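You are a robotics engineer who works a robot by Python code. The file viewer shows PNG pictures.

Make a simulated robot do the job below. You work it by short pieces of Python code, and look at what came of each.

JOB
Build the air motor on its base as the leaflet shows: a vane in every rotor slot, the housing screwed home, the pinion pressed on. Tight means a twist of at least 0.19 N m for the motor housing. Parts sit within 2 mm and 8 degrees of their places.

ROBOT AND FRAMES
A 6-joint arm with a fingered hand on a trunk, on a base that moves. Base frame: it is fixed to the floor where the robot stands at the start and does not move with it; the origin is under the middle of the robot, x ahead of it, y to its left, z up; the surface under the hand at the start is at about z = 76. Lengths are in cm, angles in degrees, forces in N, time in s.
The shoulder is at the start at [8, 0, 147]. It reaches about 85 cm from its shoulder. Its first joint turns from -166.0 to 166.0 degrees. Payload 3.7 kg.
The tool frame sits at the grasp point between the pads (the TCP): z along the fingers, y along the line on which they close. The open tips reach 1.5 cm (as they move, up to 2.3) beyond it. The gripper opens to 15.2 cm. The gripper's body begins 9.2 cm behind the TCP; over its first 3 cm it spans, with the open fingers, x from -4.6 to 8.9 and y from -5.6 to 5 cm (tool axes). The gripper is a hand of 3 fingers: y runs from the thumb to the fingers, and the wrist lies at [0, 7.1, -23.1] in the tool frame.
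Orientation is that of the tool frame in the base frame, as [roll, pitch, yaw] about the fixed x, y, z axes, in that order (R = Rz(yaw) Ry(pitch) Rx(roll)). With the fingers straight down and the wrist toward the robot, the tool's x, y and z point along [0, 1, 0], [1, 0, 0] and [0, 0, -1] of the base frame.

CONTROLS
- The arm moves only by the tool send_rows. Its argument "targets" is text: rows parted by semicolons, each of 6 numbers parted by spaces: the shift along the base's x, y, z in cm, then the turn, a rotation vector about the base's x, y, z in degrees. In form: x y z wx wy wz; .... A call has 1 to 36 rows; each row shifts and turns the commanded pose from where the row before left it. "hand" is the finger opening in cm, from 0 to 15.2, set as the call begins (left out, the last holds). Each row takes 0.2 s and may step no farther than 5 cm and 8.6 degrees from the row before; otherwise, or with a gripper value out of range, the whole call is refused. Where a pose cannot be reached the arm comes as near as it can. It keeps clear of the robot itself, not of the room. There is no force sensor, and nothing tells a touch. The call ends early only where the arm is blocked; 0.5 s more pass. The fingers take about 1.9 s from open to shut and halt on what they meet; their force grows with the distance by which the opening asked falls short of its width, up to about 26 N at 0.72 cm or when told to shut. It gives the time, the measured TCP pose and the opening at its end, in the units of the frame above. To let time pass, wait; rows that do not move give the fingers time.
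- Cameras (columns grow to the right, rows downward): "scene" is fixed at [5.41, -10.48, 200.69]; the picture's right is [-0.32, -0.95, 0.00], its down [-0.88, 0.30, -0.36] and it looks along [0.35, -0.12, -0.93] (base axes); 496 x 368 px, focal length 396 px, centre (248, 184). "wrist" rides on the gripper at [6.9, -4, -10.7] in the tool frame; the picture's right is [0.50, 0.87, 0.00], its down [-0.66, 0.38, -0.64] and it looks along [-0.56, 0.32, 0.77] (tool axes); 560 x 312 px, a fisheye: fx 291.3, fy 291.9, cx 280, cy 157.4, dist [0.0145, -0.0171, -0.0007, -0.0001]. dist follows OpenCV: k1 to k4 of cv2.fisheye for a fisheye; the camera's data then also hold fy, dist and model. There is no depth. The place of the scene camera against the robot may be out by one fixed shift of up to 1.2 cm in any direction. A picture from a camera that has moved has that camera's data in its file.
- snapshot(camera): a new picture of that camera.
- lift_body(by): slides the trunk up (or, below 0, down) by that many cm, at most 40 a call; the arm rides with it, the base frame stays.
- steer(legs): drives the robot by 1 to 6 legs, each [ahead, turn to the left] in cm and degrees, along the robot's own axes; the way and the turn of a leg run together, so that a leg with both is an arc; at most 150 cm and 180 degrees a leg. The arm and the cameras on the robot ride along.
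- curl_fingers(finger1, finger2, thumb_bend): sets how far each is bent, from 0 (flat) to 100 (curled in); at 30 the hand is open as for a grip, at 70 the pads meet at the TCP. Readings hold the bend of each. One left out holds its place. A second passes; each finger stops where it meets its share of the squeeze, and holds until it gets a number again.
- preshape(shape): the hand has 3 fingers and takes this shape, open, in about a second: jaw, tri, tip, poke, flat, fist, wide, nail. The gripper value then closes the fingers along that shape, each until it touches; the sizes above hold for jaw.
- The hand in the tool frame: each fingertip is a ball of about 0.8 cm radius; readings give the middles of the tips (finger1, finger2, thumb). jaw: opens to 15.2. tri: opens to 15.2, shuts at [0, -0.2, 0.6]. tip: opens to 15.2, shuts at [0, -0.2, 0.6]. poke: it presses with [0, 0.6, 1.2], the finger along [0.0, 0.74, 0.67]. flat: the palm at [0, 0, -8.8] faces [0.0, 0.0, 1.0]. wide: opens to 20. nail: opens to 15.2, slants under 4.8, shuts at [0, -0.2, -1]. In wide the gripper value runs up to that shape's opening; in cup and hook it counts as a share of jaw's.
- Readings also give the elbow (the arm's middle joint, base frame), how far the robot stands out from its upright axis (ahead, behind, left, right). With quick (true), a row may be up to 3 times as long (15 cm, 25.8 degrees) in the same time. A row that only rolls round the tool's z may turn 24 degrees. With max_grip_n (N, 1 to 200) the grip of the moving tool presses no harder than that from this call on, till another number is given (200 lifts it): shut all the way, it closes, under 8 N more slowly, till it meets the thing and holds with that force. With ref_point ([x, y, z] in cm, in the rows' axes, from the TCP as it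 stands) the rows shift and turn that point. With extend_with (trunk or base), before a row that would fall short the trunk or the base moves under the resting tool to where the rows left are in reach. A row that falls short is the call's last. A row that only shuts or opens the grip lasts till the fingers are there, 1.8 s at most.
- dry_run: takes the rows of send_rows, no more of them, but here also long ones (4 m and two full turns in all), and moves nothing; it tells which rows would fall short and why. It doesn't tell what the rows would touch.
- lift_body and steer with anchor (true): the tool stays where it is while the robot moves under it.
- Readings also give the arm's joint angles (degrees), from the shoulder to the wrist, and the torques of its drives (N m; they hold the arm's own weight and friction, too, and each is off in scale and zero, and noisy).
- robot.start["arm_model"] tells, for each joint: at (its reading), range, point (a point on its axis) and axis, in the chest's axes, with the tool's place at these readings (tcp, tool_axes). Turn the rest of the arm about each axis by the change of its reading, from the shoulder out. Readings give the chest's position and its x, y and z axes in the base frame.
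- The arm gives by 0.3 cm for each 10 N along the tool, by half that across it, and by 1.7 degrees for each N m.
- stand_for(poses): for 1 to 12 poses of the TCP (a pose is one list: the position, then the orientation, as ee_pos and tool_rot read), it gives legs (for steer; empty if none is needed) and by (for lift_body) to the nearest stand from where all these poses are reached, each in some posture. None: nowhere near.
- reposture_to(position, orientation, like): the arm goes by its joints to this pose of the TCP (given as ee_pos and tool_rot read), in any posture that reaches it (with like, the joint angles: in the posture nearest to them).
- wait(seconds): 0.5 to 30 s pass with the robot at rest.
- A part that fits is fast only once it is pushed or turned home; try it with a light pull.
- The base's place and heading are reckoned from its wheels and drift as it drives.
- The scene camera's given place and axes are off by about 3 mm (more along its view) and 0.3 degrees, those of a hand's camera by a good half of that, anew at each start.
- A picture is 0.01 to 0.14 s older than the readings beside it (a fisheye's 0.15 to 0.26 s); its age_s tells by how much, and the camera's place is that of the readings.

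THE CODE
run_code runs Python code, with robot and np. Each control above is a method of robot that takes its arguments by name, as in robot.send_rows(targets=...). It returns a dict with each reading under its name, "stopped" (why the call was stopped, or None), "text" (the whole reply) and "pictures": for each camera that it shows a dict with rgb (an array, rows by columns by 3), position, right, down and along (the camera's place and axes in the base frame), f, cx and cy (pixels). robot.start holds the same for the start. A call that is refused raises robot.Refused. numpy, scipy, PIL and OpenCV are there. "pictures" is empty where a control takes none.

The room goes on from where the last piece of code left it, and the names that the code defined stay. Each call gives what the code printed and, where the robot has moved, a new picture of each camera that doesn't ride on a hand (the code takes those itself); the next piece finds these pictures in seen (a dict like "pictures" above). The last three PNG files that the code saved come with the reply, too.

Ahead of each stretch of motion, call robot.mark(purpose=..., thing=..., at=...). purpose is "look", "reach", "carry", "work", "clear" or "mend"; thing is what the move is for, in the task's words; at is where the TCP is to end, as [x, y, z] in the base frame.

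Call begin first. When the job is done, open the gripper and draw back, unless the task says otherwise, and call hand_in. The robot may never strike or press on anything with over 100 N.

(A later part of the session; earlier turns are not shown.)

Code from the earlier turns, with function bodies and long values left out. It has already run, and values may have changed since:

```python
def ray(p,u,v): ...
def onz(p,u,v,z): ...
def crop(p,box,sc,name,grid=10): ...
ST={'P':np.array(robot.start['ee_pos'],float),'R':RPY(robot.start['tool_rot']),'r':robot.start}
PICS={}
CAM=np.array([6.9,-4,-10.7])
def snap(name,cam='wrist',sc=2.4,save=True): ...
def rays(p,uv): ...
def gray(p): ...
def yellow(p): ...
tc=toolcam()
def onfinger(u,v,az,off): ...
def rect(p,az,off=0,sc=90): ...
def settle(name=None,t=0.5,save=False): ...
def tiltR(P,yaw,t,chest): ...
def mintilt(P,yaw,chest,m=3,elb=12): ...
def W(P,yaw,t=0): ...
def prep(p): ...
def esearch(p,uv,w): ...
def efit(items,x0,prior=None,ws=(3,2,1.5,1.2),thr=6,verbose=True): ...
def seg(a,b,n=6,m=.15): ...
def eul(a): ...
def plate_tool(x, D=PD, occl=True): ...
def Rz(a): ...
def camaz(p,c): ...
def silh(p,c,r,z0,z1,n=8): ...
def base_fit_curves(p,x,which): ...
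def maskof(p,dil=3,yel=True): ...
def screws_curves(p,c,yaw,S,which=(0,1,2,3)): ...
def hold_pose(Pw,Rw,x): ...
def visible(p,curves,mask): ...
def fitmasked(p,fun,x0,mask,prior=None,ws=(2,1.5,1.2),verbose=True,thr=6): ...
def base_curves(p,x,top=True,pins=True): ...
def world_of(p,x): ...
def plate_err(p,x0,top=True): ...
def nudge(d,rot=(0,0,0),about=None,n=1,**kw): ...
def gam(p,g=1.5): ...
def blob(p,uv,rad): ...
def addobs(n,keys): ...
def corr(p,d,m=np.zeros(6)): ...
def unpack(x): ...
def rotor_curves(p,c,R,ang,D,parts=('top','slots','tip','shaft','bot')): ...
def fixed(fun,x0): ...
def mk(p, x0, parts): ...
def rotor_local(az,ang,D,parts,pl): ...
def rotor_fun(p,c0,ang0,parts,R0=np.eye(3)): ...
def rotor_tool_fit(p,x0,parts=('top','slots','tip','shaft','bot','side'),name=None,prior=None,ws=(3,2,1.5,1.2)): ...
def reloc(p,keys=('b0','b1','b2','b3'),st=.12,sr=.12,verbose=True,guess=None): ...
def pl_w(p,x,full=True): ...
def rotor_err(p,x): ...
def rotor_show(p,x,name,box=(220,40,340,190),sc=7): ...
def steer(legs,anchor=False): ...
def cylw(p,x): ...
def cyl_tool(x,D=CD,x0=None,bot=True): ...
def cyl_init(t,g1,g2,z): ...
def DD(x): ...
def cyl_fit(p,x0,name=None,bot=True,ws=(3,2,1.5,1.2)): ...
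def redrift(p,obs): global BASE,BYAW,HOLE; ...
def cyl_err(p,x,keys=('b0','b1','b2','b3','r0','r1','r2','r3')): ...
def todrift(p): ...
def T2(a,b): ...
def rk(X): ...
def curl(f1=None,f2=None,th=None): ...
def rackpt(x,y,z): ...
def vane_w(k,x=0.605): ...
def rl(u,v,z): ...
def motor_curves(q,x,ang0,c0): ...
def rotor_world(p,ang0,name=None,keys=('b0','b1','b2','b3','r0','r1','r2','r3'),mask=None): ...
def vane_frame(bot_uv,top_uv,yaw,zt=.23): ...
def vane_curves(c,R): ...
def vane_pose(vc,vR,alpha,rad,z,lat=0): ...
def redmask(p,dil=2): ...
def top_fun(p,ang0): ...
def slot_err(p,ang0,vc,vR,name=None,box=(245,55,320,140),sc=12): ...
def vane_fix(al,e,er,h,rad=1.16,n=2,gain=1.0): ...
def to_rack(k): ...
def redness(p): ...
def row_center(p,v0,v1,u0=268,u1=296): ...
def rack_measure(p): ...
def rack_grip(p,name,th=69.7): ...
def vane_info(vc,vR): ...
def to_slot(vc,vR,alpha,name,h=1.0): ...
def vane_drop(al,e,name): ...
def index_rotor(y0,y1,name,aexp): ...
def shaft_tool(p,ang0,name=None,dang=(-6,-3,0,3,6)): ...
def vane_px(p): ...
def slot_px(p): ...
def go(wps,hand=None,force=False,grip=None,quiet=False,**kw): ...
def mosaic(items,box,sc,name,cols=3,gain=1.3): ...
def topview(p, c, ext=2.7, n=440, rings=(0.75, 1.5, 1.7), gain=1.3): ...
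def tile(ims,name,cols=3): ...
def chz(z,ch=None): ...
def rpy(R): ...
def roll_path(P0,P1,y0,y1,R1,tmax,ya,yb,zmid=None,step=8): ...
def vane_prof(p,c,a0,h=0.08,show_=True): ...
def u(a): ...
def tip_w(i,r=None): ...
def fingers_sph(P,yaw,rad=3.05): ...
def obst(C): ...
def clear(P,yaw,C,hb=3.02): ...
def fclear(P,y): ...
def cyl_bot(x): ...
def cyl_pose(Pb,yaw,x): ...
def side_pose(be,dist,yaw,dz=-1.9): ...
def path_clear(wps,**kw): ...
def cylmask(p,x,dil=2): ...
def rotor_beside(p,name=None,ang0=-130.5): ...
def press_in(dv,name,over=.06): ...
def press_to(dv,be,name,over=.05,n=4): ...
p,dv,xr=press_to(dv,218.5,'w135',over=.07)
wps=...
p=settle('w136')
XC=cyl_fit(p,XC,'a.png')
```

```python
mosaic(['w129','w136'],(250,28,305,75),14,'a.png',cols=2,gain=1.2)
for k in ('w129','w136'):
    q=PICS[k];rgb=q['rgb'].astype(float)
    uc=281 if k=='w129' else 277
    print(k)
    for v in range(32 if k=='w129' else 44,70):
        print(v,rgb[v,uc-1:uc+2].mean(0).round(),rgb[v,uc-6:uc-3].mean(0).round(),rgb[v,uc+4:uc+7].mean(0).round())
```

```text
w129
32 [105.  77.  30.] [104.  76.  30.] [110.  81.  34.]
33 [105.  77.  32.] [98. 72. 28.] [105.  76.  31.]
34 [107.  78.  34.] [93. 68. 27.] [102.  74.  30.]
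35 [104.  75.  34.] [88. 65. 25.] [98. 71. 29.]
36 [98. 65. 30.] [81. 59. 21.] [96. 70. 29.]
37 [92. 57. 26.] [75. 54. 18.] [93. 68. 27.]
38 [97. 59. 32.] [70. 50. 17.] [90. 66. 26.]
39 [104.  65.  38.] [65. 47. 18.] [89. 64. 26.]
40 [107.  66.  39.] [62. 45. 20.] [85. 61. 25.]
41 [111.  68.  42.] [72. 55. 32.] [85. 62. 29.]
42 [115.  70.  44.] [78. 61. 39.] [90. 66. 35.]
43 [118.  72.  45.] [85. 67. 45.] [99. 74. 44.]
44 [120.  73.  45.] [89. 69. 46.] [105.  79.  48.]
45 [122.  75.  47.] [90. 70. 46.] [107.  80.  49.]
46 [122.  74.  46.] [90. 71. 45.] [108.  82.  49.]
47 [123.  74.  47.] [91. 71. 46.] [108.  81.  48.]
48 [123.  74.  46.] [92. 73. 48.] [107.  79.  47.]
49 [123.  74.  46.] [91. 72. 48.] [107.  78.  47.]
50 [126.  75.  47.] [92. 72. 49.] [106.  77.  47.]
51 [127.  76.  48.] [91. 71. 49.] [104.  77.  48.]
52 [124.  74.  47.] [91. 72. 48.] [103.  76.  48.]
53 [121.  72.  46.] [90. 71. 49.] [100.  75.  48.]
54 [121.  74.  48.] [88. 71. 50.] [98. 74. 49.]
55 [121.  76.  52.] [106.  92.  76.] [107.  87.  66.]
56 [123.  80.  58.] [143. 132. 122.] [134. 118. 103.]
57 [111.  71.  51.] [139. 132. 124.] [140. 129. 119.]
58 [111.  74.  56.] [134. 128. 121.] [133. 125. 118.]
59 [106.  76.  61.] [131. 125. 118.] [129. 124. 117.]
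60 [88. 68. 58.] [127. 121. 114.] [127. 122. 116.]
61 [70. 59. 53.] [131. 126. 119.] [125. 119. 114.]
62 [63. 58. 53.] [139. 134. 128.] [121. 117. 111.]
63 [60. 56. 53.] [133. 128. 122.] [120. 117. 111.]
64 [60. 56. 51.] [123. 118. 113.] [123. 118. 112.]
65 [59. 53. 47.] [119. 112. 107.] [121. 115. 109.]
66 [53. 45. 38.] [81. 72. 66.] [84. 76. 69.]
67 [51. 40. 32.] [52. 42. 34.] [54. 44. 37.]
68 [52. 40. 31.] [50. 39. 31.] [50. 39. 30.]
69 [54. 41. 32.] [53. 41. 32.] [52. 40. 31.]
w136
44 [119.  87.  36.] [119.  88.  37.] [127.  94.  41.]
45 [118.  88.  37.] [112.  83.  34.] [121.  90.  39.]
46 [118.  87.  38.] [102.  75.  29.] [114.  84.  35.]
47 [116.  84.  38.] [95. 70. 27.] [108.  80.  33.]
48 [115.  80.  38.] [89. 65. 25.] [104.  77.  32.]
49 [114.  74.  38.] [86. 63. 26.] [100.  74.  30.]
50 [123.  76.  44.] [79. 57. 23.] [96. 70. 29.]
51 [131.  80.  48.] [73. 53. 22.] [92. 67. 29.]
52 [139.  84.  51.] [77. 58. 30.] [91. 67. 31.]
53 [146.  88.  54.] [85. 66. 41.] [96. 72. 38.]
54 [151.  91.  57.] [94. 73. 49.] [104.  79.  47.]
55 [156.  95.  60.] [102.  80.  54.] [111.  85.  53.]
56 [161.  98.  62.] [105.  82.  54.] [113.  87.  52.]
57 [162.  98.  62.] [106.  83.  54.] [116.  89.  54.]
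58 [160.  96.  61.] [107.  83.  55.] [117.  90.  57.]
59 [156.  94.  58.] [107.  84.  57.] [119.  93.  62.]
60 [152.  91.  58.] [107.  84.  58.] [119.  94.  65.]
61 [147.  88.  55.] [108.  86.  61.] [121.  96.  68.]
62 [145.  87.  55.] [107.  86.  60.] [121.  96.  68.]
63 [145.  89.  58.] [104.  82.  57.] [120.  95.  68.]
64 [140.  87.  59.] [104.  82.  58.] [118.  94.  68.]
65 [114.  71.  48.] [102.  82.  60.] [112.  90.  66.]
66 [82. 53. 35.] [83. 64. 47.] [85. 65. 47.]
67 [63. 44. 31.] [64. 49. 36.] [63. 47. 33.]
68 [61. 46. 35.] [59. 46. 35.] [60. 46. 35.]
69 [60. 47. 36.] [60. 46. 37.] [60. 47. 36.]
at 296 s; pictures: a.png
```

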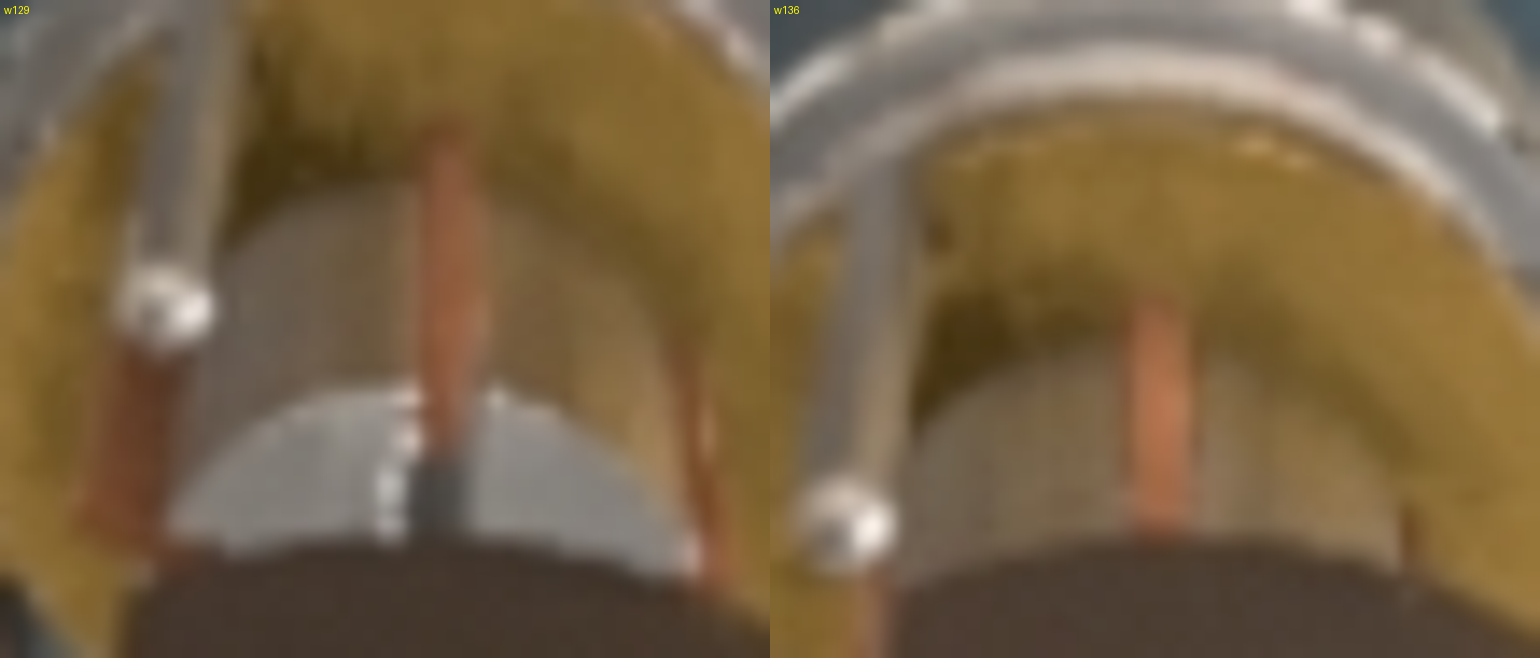

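```python
wps=[side_pose(218.5,0,205,4.2),side_pose(218.5,4.0,220,4.1),side_pose(218.5,4.8,230,1.5),side_pose(219.5,4.6,234,-2.85)]
path_clear(wps[:]);path_clear([side_pose(220,3.9,234,-2.85)],P0=wps[-1][0],R0=wps[-1][1])
robot.mark(purpose='mend',thing='vane',at=wps[-1][0].tolist())
go(wps,vs=1.8,quiet=True)
p=settle('w137');dv,xr=rotor_beside(p,'a.png')
```

```text
{'shaft': [1.71, -1.05], 'rotor': [0.92, 0.68], 'thick': [2.1, 1.45], 'thin': [1.45, 0.67]}
{'shaft': [1.32, 0.89], 'rotor': [0.41, -0.02], 'thick': [1.5, 2.86], 'thin': [0.9, 0.06]}
check True rows 9 margin 10.5 qend [ -99.96   11.01    0.     99.07  -28.7   -80.91 -136.93]
  cmd [42.53 -0.23 85.34] err [ 0.01 -0.04  0.05] rot err [-0.29  0.09 -0.09]
t 298.6 pos [42.56, -0.27, 85.41] rot [-179.3, -0.7, -126.2] w 4.52 stop None 
  q [-99.8, 11.0, 0.0, 99.1, -29.0, -81.0, -136.9] tq [0.26, 10.18, 0.88, 6.16, -0.57, 0.6, 0.06] 
  tips [[2.57, 1.4, 0.64], [-2.73, 1.46, 0.59], [0.02, -3.09, 0.58]] chest [1.52, 5.93, 135.46] [1.66, 5.87, -89.8]
  tcp by cam [42.44 -0.18 85.43]
rotor cmd [46.17  2.82 84.91] ang -130.3 cyl dist 4.57 az 219.3 dz -2.83
at 299 s; pictures: scene, a.png
```

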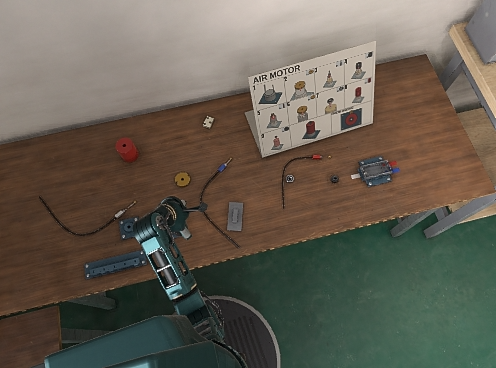

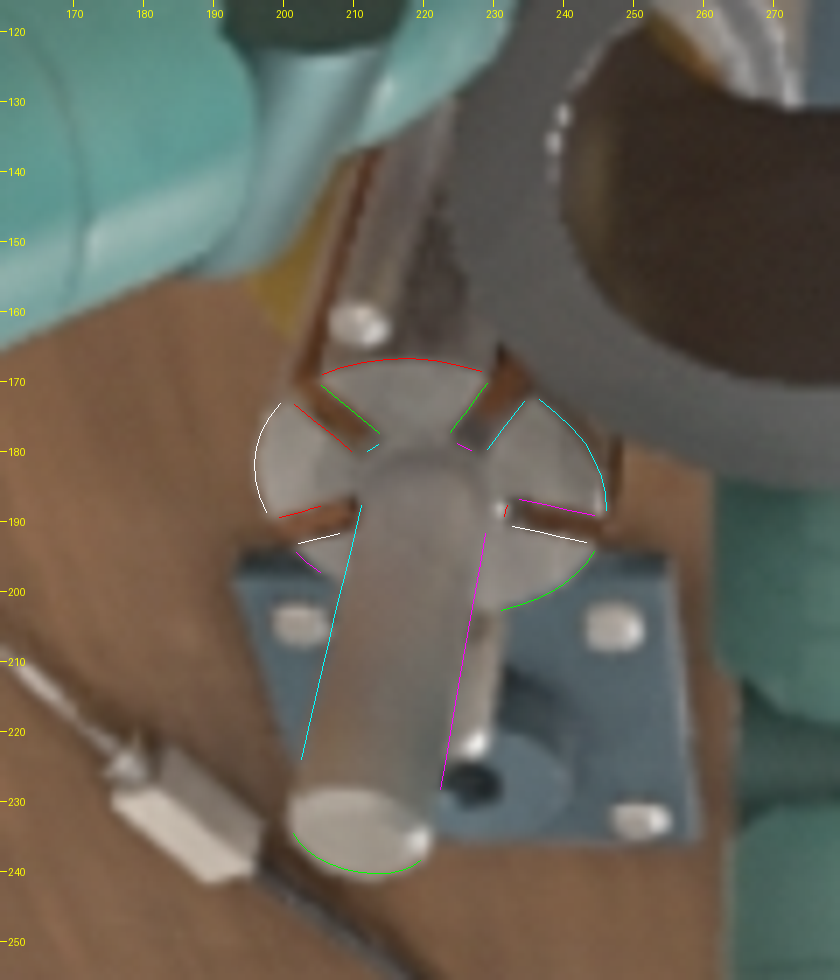

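```python
pin=onz(p,210.6,162,xr[2]+.85)-xr[:3];print('thin pin',pin,np.hypot(*pin[:2]),np.degrees(np.arctan2(pin[1],pin[0]))%360)
vane_prof(p,xr[:3],xr[3],h=.05)
for be in (216,218,220): print(be,np.linalg.norm((3.85*u(be)-pin)[:2])-2.71)
p,dv,xr=press_to(dv,217.5,'w138',over=.13,n=5)
```

```text
thin pin [-0.23 -2.44  0.85] 2.4507000533486445 264.61532246519783
 230  12  12  12  11   9   9  11  15  21  28  34  40  44  45  45  44  43  43  41  40  35  29  21  15  10   7   6   6   6   6   6
 302  11  11  13  19  26  34  40  43  44  45  46  46  48  50  51  52  52  52  50  47  44  42  43  47  50  52  52  52  52  51  52
  14  15  17  19  24  32  40  48  55  58  58  57  56  57  58  57  57  56  54  51  46  43  40  38  38  37  36  36  37  39  40  41
  86  18  19  19  19  19  20  20  20  19  18  18  17  16  16  15  15  15  14  14  14  15  15  14  14  14  14  14  15  16  17  17
 158  13  12  12  12  14  19  25  30  34  35  36  36  35  36  37  37  37  38  39  40  40  40  39  38  38  37  37  38  39  40  43
216 0.18015631441978108
218 0.09472605976975501
220 0.009515609295468241
check True rows 5 margin 34.1 qend [-100.72   12.03    0.     97.64  -29.09  -80.9  -136.09]
  cmd [43.06  0.35 85.34] err [-0.01 -0.02  0.02] rot err [-0.35  0.01 -0.19]
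t 300.6 pos [43.06, 0.34, 85.37] rot [-179.3, -0.7, -126.2] w 4.52 stop None 
  q [-100.6, 12.1, 0.0, 97.6, -29.4, -81.1, -136.0] tq [0.18, 10.73, 0.8, 6.15, -0.44, 0.74, 0.13] 
  tips [[2.57, 1.4, 0.64], [-2.73, 1.46, 0.59], [0.02, -3.09, 0.58]] chest [1.51, 5.92, 135.46] [1.66, 5.87, -89.8]
  tcp by cam [42.91  0.26 85.46]
rotor cmd [46.22  2.82 84.93] ang -130.7 cyl dist 3.84 az 217.1 dz -2.85
at 301 s; pictures: scene, a.png
```

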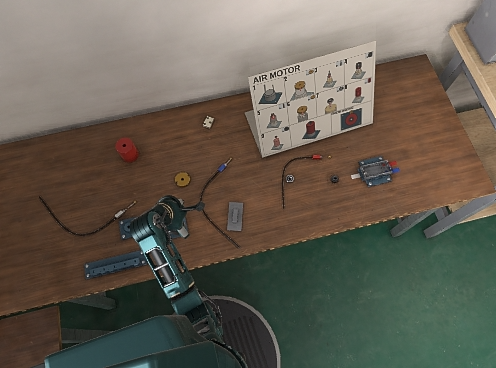

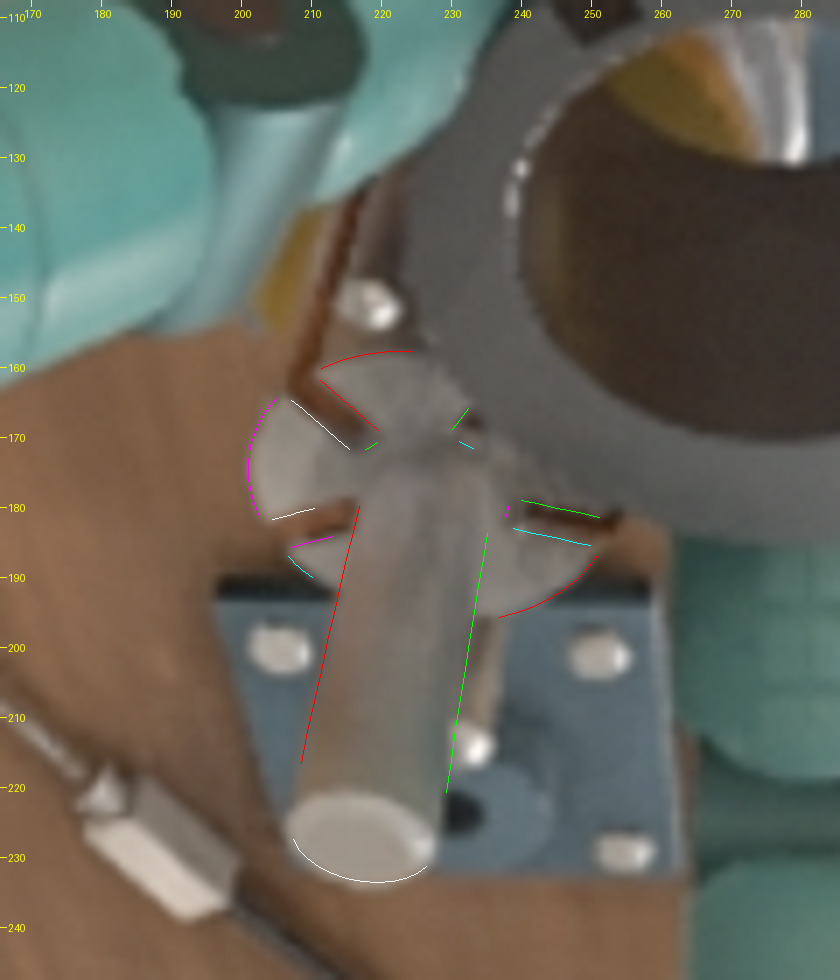

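```python
robot.mark(purpose='carry',thing='cylinder',at=[46.2,2.9,84.7])
go([side_pose(217.5,4.9,234,-2.7)],vs=.6,quiet=True)
p=snap('w139',save=False);dv,xr=rotor_beside(p,'a.png')
print('    ',' '.join('%3.0f'%(100*t) for t in np.arange(0.5,2.05,.05)));vane_prof(p,xr[:3],xr[3],h=.05)
tile([topview(p,xr[:3],n=700,rings=(.62,1.41,1.6))],'b.png',1)
```

```text
check True rows 3 margin 33.6 qend [ -99.97   10.52    0.    100.07  -28.67  -81.37 -137.17]
  cmd [42.2  -0.29 85.49] err [ 0.1  -0.09  0.13] rot err [-0.21  0.03 -0.09]
rotor cmd [46.18  2.82 84.94] ang -130.1 cyl dist 4.88 az 217.3 dz -2.71
      50  55  60  65  70  75  80  85  90  95 100 105 110 115 120 125 130 135 140 145 150 155 160 165 170 175 180 185 190 195 200
 230   8   9  11  16  21  27  33  38  39  41  41  41  42  42  43  41  40  36  31  27  23  20  18  16  15  14  13  12  10   9   7
 302  10  10  11  15  20  27  32  35  36  39  42  45  45  47  47  48  47  46  42  38  36  36  40  43  46  46  47  48  47  47  48
  14  15  18  24  32  41  46  49  51  52  52  52  52  52  52  54  55  52  49  44  40  37  35  34  34  34  36  37  38  39  40  41
  86  18  19  19  20  21  21  22  23  23  23  24  24  24  23  23  23  23  22  21  20  18  17  16  15  14  12  12  13  12  12  13
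 158  12  12  12  13  15  18  23  28  32  34  36  38  37  37  37  37  38  38  38  38  38  37  37  37  36  35  33  32  32  32  32
at 302 s; pictures: scene, a.png, b.png
```

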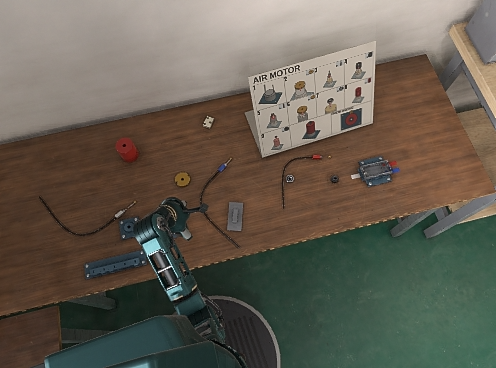

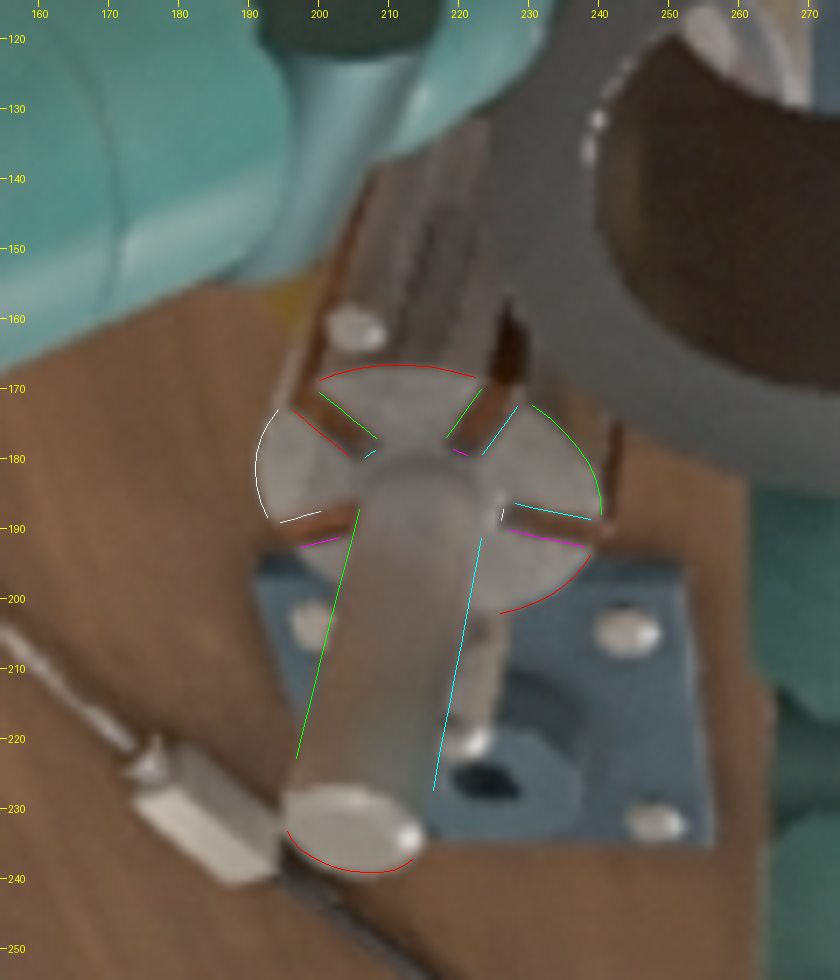

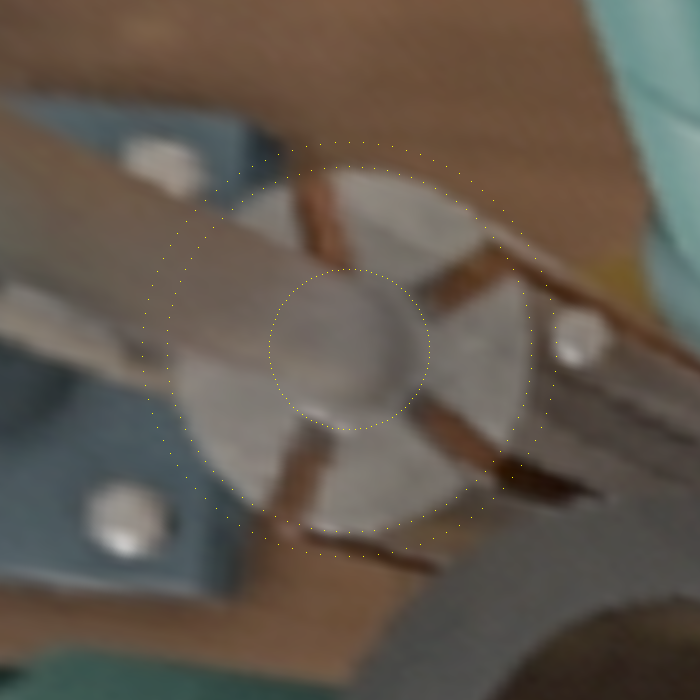

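```python
wps=[side_pose(200,5.3,223,-2.6),side_pose(180,5.3,210,-2.6),side_pose(162,4.6,199,-2.75)]
path_clear(wps);path_clear([side_pose(161,3.85,199,-2.75)],P0=wps[-1][0],R0=wps[-1][1])
robot.mark(purpose='mend',thing='vane',at=wps[-1][0].tolist())
go(wps,vs=1.5,quiet=True)
p=settle('w140');dv,xr=rotor_beside(p,'a.png')
```

```text
{'shaft': [2.12, 1.59], 'rotor': [1.31, 0.68], 'thick': [1.66, 1.84], 'thin': [1.62, 1.09]}
{'shaft': [1.71, 0.84], 'rotor': [0.8, -0.07], 'thick': [1.04, 1.15], 'thin': [0.98, 2.23]}
check True rows 6 margin 11.7 qend [-109.09   18.35    0.     88.54  -41.97 -103.32 -101.32]
  cmd [41.63  4.2  85.44] err [ 0.11 -0.07  0.11] rot err [ 0.01 -0.01  0.11]
t 303.9 pos [41.76, 4.12, 85.56] rot [-179.3, -0.6, -160.7] w 4.47 stop None 
  q [-108.9, 18.4, 0.0, 88.5, -42.1, -103.2, -101.5] tq [0.28, 11.46, 0.82, 5.63, -0.75, 0.24, 0.04] 
  tips [[2.57, 1.4, 0.64], [-2.73, 1.46, 0.59], [0.02, -3.09, 0.58]] chest [1.53, 5.94, 135.46] [1.66, 5.87, -89.8]
  tcp by cam [41.78  4.22 85.53]
rotor cmd [46.12  2.78 84.97] ang -130.1 cyl dist 4.56 az 160.8 dz -2.79
at 304 s; pictures: scene, a.png
```

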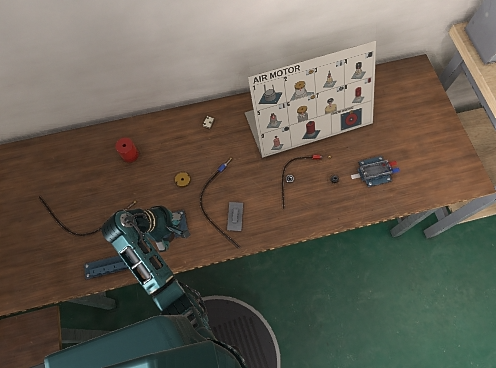

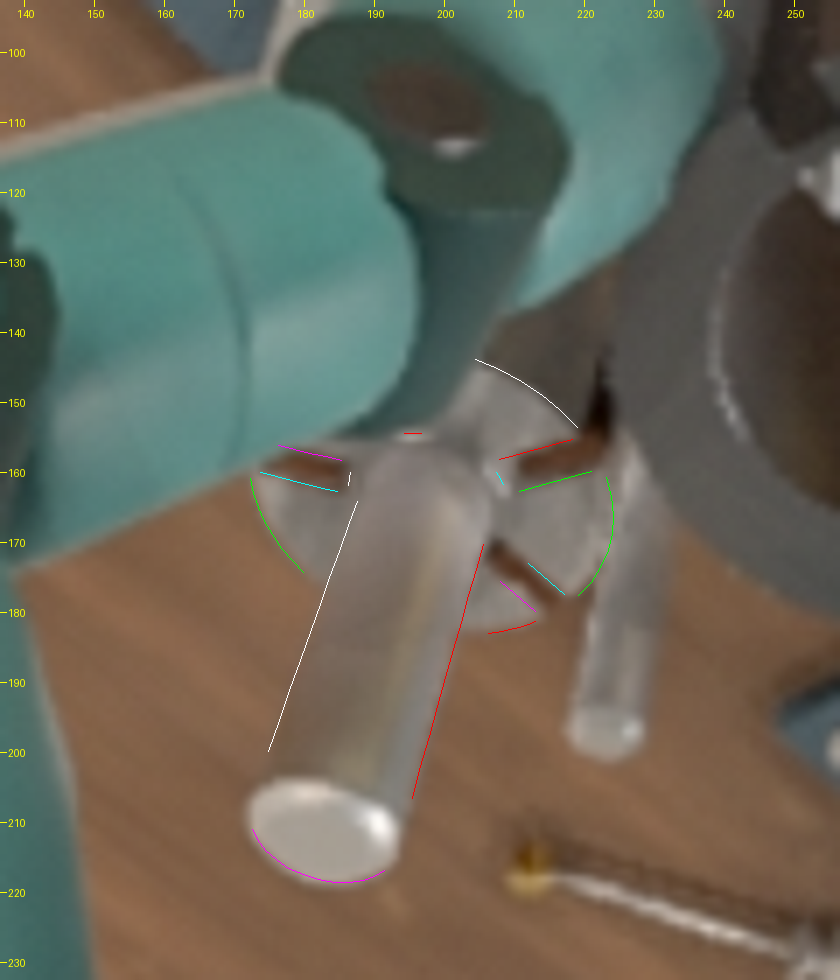

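```python
p,dv,xr=press_to(dv,160,'w141',over=.09,n=4)
robot.mark(purpose='carry',thing='cylinder',at=[46.2,2.9,84.7])
go([side_pose(160,4.8,199,-2.4)],vs=.6,quiet=True)
p=snap('w142',save=False);dv,xr=rotor_beside(p,'a.png')
print('    ',' '.join('%3.0f'%(100*t) for t in np.arange(0.5,2.05,.05)));vane_prof(p,xr[:3],xr[3],h=.05)
wps=[side_pose(160,4.9,200,1.5),side_pose(160,4.0,202,4.1),((46.2,2.9,92.3),204.3),((46.2,2.88,89.5),204.3)]
path_clear(wps[:3])
go(wps,vs=1.6,quiet=True)
p=settle('w143');XC=cyl_fit(p,XC,'b.png');top,bot,er=cyl_err(p,XC)
```

```text
check True rows 4 margin 11.9 qend [-108.5    19.4     0.     86.92  -41.81 -102.51 -101.36]
  cmd [42.34  4.02 85.44] err [ 0.08 -0.11 -0.  ] rot err [-0.12  0.05  0.31]
t 305.8 pos [42.4, 3.93, 85.45] rot [-179.3, -0.6, -160.7] w 4.47 stop None 
  q [-108.3, 19.4, 0.0, 87.0, -41.9, -102.4, -101.6] tq [0.32, 11.74, 0.88, 5.69, -0.76, 0.21, 0.08] 
  tips [[2.57, 1.4, 0.64], [-2.73, 1.46, 0.59], [0.02, -3.09, 0.58]] chest [1.53, 5.93, 135.46] [1.66, 5.87, -89.8]
  tcp by cam [42.27  3.99 85.43]
rotor cmd [46.18  2.81 84.96] ang -130.7 cyl dist 3.87 az 160.7 dz -2.78
check True rows 3 margin 10.9 qend [-109.45   18.36    0.     89.29  -42.14 -104.12 -101.58]
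  cmd [41.5   4.42 85.79] err [ 0.14 -0.    0.03] rot err [-0.12  0.05  0.31]
rotor cmd [46.03  2.78 85.09] ang -131.3 cyl dist 4.68 az 158.4 dz -2.56
      50  55  60  65  70  75  80  85  90  95 100 105 110 115 120 125 130 135 140 145 150 155 160 165 170 175 180 185 190 195 200
 229 -17 -18 -20 -22 -25 -29 -33 -37 -40 -42 -44 -44 -44 -43 -42 -42 -40 -39 -39 -38 -38 -37 -37 -38 -40 -41 -43 -45 -46 -48 -49
 301   8   7   4   1  -6 -16 -25 -33 -38 -40 -42 -43 -44 -43 -43 -42 -41 -40 -39 -40 -41 -41 -40 -38 -38 -37 -36 -35 -35 -34 -33
  13  23  23  24  24  24  25  25  25  26  26  27  27  28  28  29  30  30  30  31  31  32  32  31  31  31  31  32  32  33  34  35
  85  16  18  20  25  30  34  36  38  37  37  38  40  42  47  50  52  52  52  51  51  51  51  49  45  40  33  25  20  17  15  15
 157  10  10  12  17  23  29  33  36  37  38  39  39  40  40  41  41  40  36  32  27  23  23  25  28  27  22  16  11   8   7   7
{'shaft': [2.28, 0.76], 'rotor': [1.47, 0.88], 'thick': [1.95, 1.94], 'thin': [1.93, 3.13]}
check True rows 10 margin 4.2 qend [-105.08   25.12    0.     86.77  -40.31 -101.08 -110.97]
  cmd [46.2   2.88 89.5 ] err [0.02 0.06 0.1 ] rot err [ 0.09  0.04 -0.2 ]
t 310.0 pos [46.25, 2.94, 89.59] rot [180.0, 0.1, -155.9] w 4.47 stop None 
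  q [-104.9, 25.2, 0.0, 86.7, -40.3, -101.3, -110.7] tq [0.22, 14.13, 0.76, 5.56, -0.69, 0.31, 0.07] 
  tips [[2.57, 1.4, 0.64], [-2.73, 1.46, 0.59], [0.02, -3.09, 0.58]] chest [1.54, 5.93, 135.46] [1.66, 5.87, -89.8]
  tcp by cam [46.19  3.07 89.53]
fit [-0.208, 0.027, -0.192, -0.456, -0.374, 119.41] 
  sd [0.007, 0.005, 0.013, 0.188, 0.135, 0.145] rms 0.38 n 142
reloc ['b1', 'b2', 'r0', 'r2'] [-0.13 -0.08 -0.04 -0.07  0.05 -0.01] res px [-0.07 -0.25  0.02  0.52  0.65  0.08 -0.28 -0.3 ]
top [ 0.13  0.25 89.67] bottom [ 0.13  0.29 86.2 ] rot [ 0.65 -0.07  0.06]
at 310 s; pictures: scene, a.png, b.png
```

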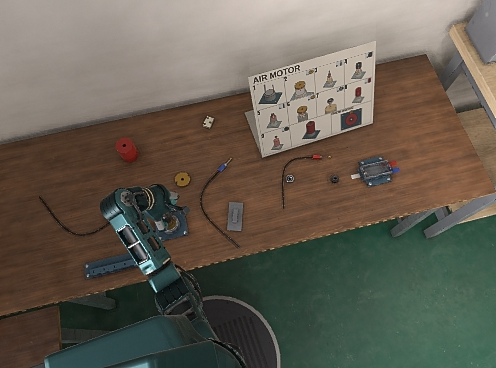

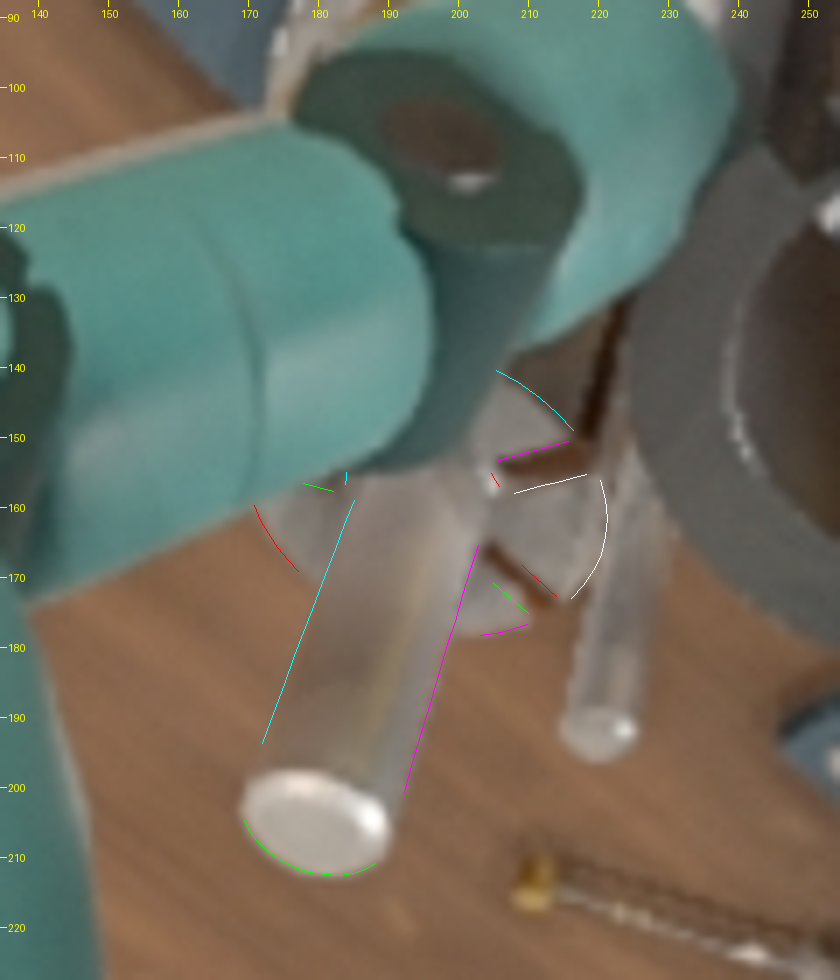

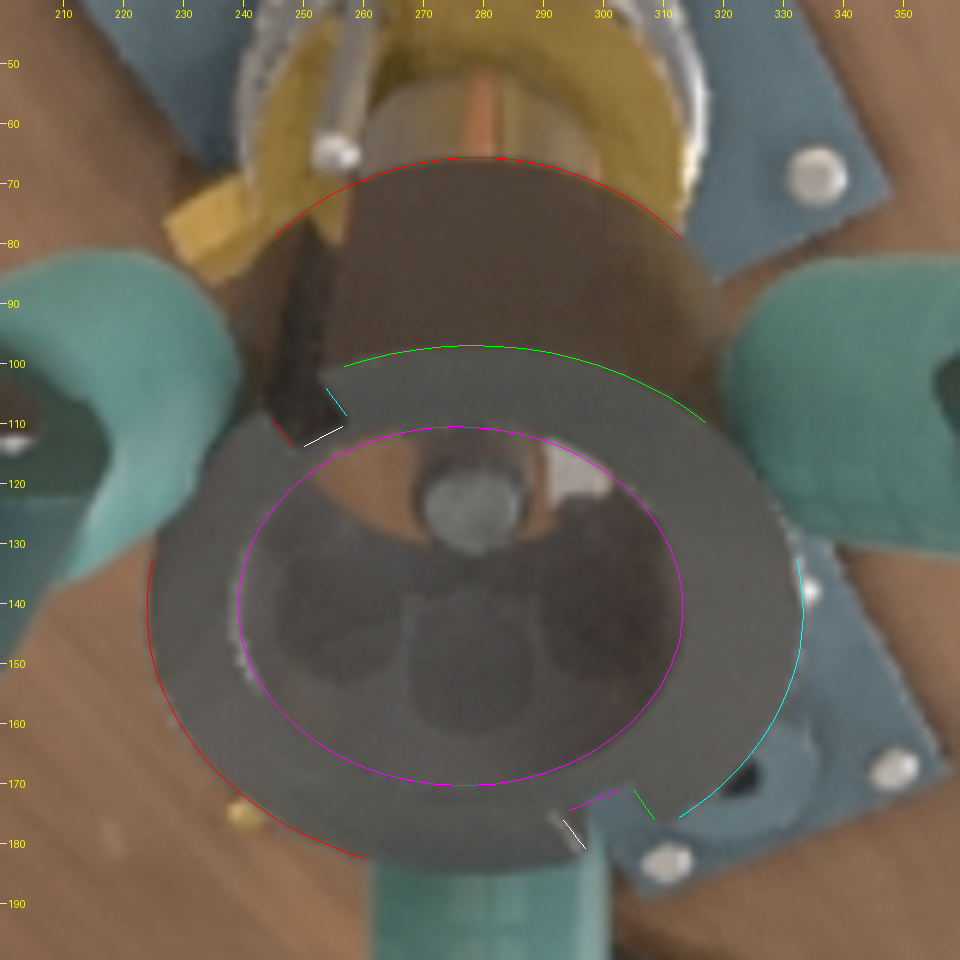

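```python
nudge([0,-.21,-.15],n=2,quiet=True)
p=settle('w144');XC=cyl_fit(p,XC);top,bot,er=cyl_err(p,XC)
crop(gam(p,1.4),(230,30,330,140),9,'b.png',grid=5)
```

```text
check True rows 2 margin 14.1 qend [-104.81   24.95    0.     86.73  -40.22 -100.76 -111.02]
  cmd [46.2   2.67 89.35] err [ 0.22 -0.18  0.06] rot err [ 0.13 -0.05 -0.3 ]
t 311.4 pos [46.41, 2.5, 89.41] rot [180.0, 0.1, -155.9] w 4.49 stop None 
  q [-104.5, 25.1, 0.0, 86.6, -40.1, -100.9, -110.9] tq [0.11, 13.42, 0.75, 5.56, -0.69, 0.35, 0.06] 
  tips [[2.57, 1.4, 0.64], [-2.67, 1.5, 0.56], [0.02, -3.09, 0.58]] chest [1.53, 5.93, 135.46] [1.66, 5.87, -89.8]
  tcp by cam [46.06  2.65 89.42]
fit [-0.203, 0.024, -0.208, -0.719, -0.414, 119.364] 
  sd [0.007, 0.005, 0.012, 0.182, 0.133, 0.125] rms 0.36 n 140
reloc ['b1', 'b2', 'r0', 'r2'] [ 0.04  0.02 -0.05 -0.01 -0.01  0.03] res px [ 0.01 -0.11 -0.15  0.24  0.25  0.14 -0.05 -0.33]
top [ 0.17 -0.06 89.58] bottom [ 0.17 -0.01 86.11] rot [ 0.89 -0.04  0.17]
at 311 s; pictures: scene, b.png
```

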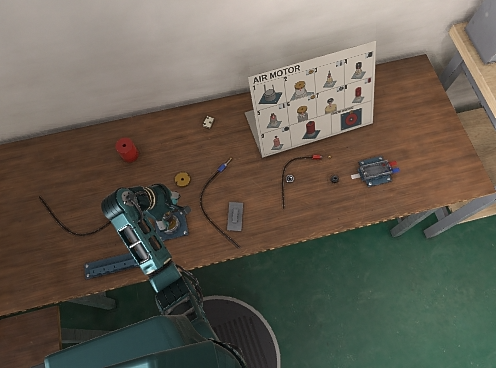

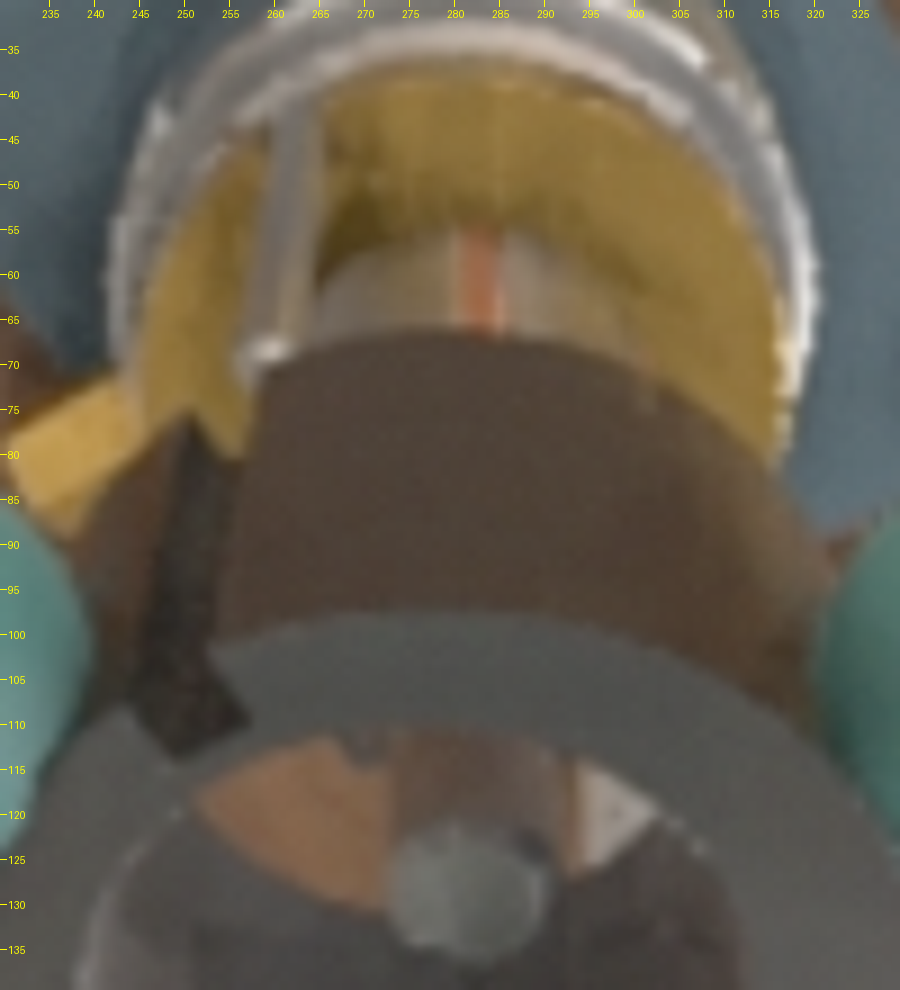

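```python
def pin_in_cyl(p,x,uv,depth):
    Ro=eul([x[3],x[4],0])@Rz(x[5]);c=np.array(x[:3]);dr=ray(tc,*uv)
    o=Ro.T@(CAM-c);dl=Ro.T@dr;s=(depth-o[2])/dl[2];return o+s*dl
for k,uv in (('w127',(248.7,115.5)),('w128',(250.5,108.5))):
    q=PICS[k];x=cyl_fit(q,XC,bot=False);t,b,_=cyl_err(q,x)
    for zt in (85.6,85.75): print(k,zt,pin_in_cyl(q,x,uv,t[2]-zt))
for k,uv in (('w144',(259,69)),('w143',(255.3,65)),('w136',(255,65))):
    q=PICS[k];x=cyl_fit(q,XC);t,b,_=cyl_err(q,x)
    for zt in (85.6,85.75): print(k,zt,pin_in_cyl(q,x,uv,t[2]-zt))
```

```text
fit [-0.224, 0.009, -0.207, -0.585, -0.358, 119.143] 
  sd [0.021, 0.012, 0.032, 0.365, 0.375, 0.269] rms 0.46 n 106
reloc ['b1', 'r3'] [-0.18 -0.08 -0.1  -0.03  0.04 -0.02] res px [ 0.03 -0.04 -0.02 -0.  ]
top [ 0.12  0.07 84.78] bottom [ 0.14  0.09 81.31] rot [ 0.48 -0.24  1.21]
w127 85.6 [-2.42 -0.13 -0.82]
w127 85.75 [-2.49 -0.19 -0.97]
fit [-0.179, 0.008, -0.223, -0.297, -0.461, 120.453] 
  sd [0.015, 0.009, 0.023, 0.307, 0.299, 0.318] rms 0.43 n 119
reloc ['b1', 'r2', 'r3'] [-0.01  0.02 -0.14 -0.06  0.02  0.03] res px [ 0.    0.02 -0.01 -0.4   0.01  0.18]
top [ 0.09  0.04 85.37] bottom [ 0.1   0.06 81.9 ] rot [ 0.28 -0.26 -0.21]
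w128 85.6 [-2.38 -0.04 -0.23]
w128 85.75 [-2.45 -0.1  -0.38]
fit [-0.204, 0.025, -0.207, -0.714, -0.43, 119.363] 
  sd [0.007, 0.005, 0.012, 0.182, 0.131, 0.124] rms 0.36 n 140
reloc ['b1', 'b2', 'r0', 'r2'] [ 0.04  0.02 -0.05 -0.01 -0.01  0.03] res px [ 0.01 -0.11 -0.15  0.24  0.25  0.14 -0.05 -0.33]
top [ 0.17 -0.06 89.58] bottom [ 0.17 -0.01 86.11] rot [ 0.9  -0.06  0.18]
w144 85.6 [-2.39 -0.16  3.98]
w144 85.75 [-2.44 -0.2   3.83]
fit [-0.21, 0.026, -0.189, -0.512, -0.346, 119.418] 
  sd [0.008, 0.005, 0.013, 0.194, 0.138, 0.148] rms 0.39 n 144
reloc ['b1', 'b2', 'r0', 'r2'] [-0.13 -0.08 -0.04 -0.07  0.05 -0.01] res px [-0.07 -0.25  0.02  0.52  0.65  0.08 -0.28 -0.3 ]
top [ 0.13  0.25 89.67] bottom [ 0.13  0.29 86.2 ] rot [ 0.68 -0.02  0.05]
w143 85.6 [-2.65 -0.09  4.07]
w143 85.75 [-2.69 -0.14  3.92]
fit [-0.197, 0.01, -0.209, -0.675, -0.489, 119.172] 
  sd [0.008, 0.005, 0.012, 0.197, 0.144, 0.151] rms 0.38 n 146
reloc ['b1', 'b2', 'r0', 'r2'] [-0.15 -0.01 -0.07 -0.    0.06  0.08] res px [ 0.03 -0.22 -0.74  0.51  0.08  0.03  0.3  -0.15]
top [-0.08  0.02 90.68] bottom [-0.17  0.07 87.21] rot [0.71 1.4  0.33]
w136 85.6 [-2.37  0.19  5.08]
w136 85.75 [-2.41  0.15  4.93]
at 311 s; pictures: none, as the robot has not moved
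```

```python
tq0=np.array(ST['r']['joint torques'])
go([(ST['P']+[-.05,.04,-.15],204.3),(ST['P']+[-.05,.04,-.95],204.3)],vs=.2,ease=False,quiet=True)
p=settle('w145');x=cyl_fit(p,XC,'a.png');top,bot,er=cyl_err(p,x);print(np.array(p['r']['joint torques'])-tq0)
```

```text
check True rows 5 margin 14.4 qend [-104.88   24.52    0.     85.33  -40.02  -99.4  -109.78]
  cmd [46.15  2.71 88.4 ] err [ 0.01 -0.08 -0.09] rot err [ 0.05  0.13 -0.2 ]
t 313.4 pos [46.15, 2.64, 88.35] rot [179.9, 0.0, -155.9] w 4.55 stop None 
  q [-104.5, 24.6, 0.0, 85.1, -39.9, -99.5, -109.6] tq [0.46, 14.27, 0.71, 6.33, -0.88, 0.58, 0.17] 
  tips [[2.57, 1.4, 0.64], [-2.67, 1.5, 0.56], [0.02, -3.09, 0.58]] chest [1.47, 5.94, 135.53] [1.66, 5.87, -89.8]
  tcp by cam [46.06  2.67 88.35]
fit [-0.194, 0.033, -0.244, -0.844, -0.467, 119.255] 
  sd [0.007, 0.005, 0.012, 0.2, 0.138, 0.142] rms 0.37 n 143
reloc ['b1', 'b2', 'r0', 'r2', 'r3'] [-0.01 -0.01  0.01  0.03 -0.01  0.03] res px [ 0.05 -0.14 -0.11  0.04  0.24  0.1   0.18 -0.3  -1.06  0.3 ]
top [ 0.11 -0.06 88.6 ] bottom [ 0.1   0.01 85.13] rot [1.09 0.11 0.3 ]
[ 0.35  0.85 -0.04  0.77 -0.19  0.23  0.11]
at 313 s; pictures: scene, a.png
```

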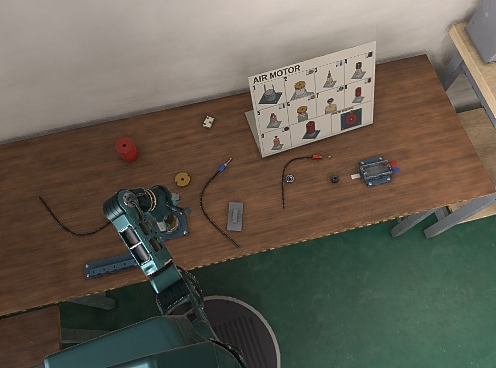

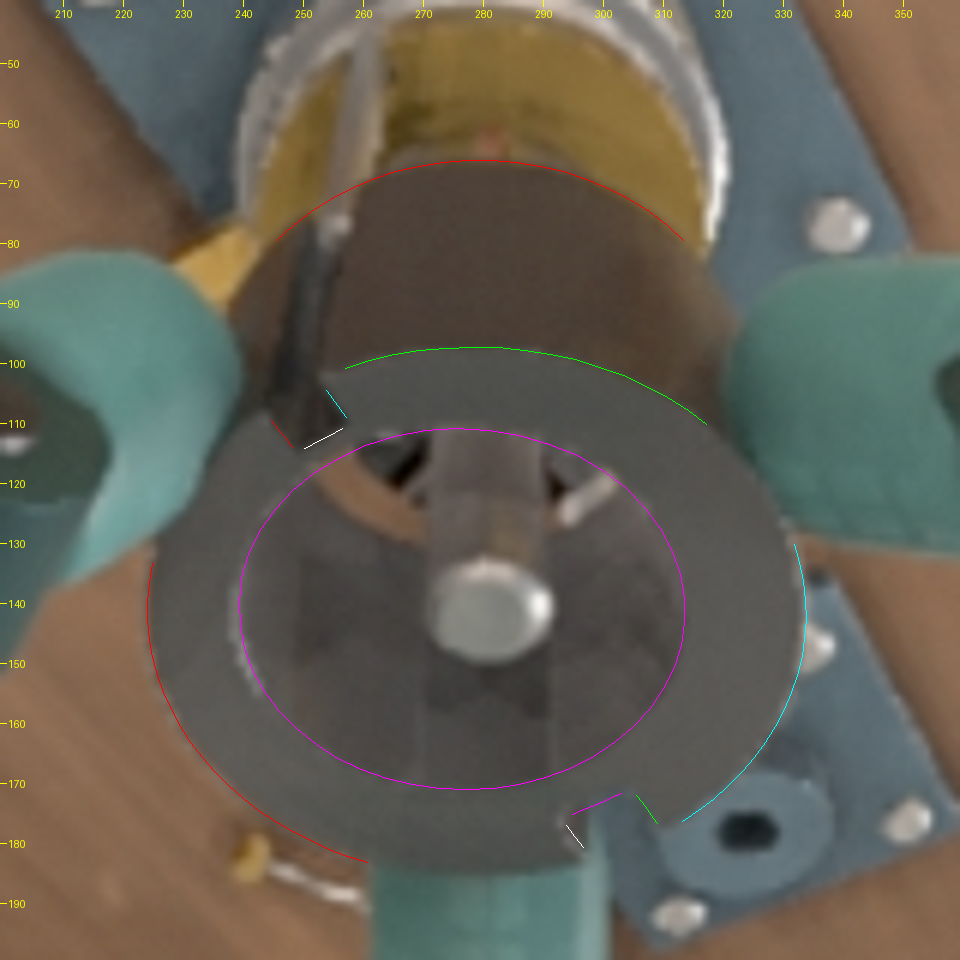

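```python
go([(ST['P']+[.02,.08,-.2],204.3),(ST['P']+[.02,.1,-1.1],204.3)],vs=.25,ease=False,quiet=True)
p=snap('w146',save=False);x=cyl_fit(p,XC,'a.png');top,bot,er=cyl_err(p,x);print(np.array(p['r']['joint torques'])-tq0)
```

```text
check True rows 5 margin 16.1 qend [-104.96   24.3     0.     83.11  -39.81  -97.58 -108.13]
  cmd [46.17  2.81 87.3 ] err [-0.   -0.2   0.15] rot err [ 0.09  0.04 -0.2 ]
fit [-0.173, 0.028, -0.255, -0.631, -0.591, 118.955] 
  sd [0.007, 0.005, 0.012, 0.185, 0.133, 0.146] rms 0.36 n 140
reloc ['b1', 'r0', 'r2', 'r3'] [-0.03  0.09  0.06  0.05  0.01 -0.02] res px [ 0.03 -0.02 -0.16  0.    0.11 -0.07  0.01  0.12]
top [ 0.09  0.02 87.61] bottom [ 0.1   0.07 84.14] rot [ 0.86 -0.14  0.56]
[ 0.14  0.12  0.04  0.53 -0.02  0.21  0.15]
at 315 s; pictures: scene, a.png
```

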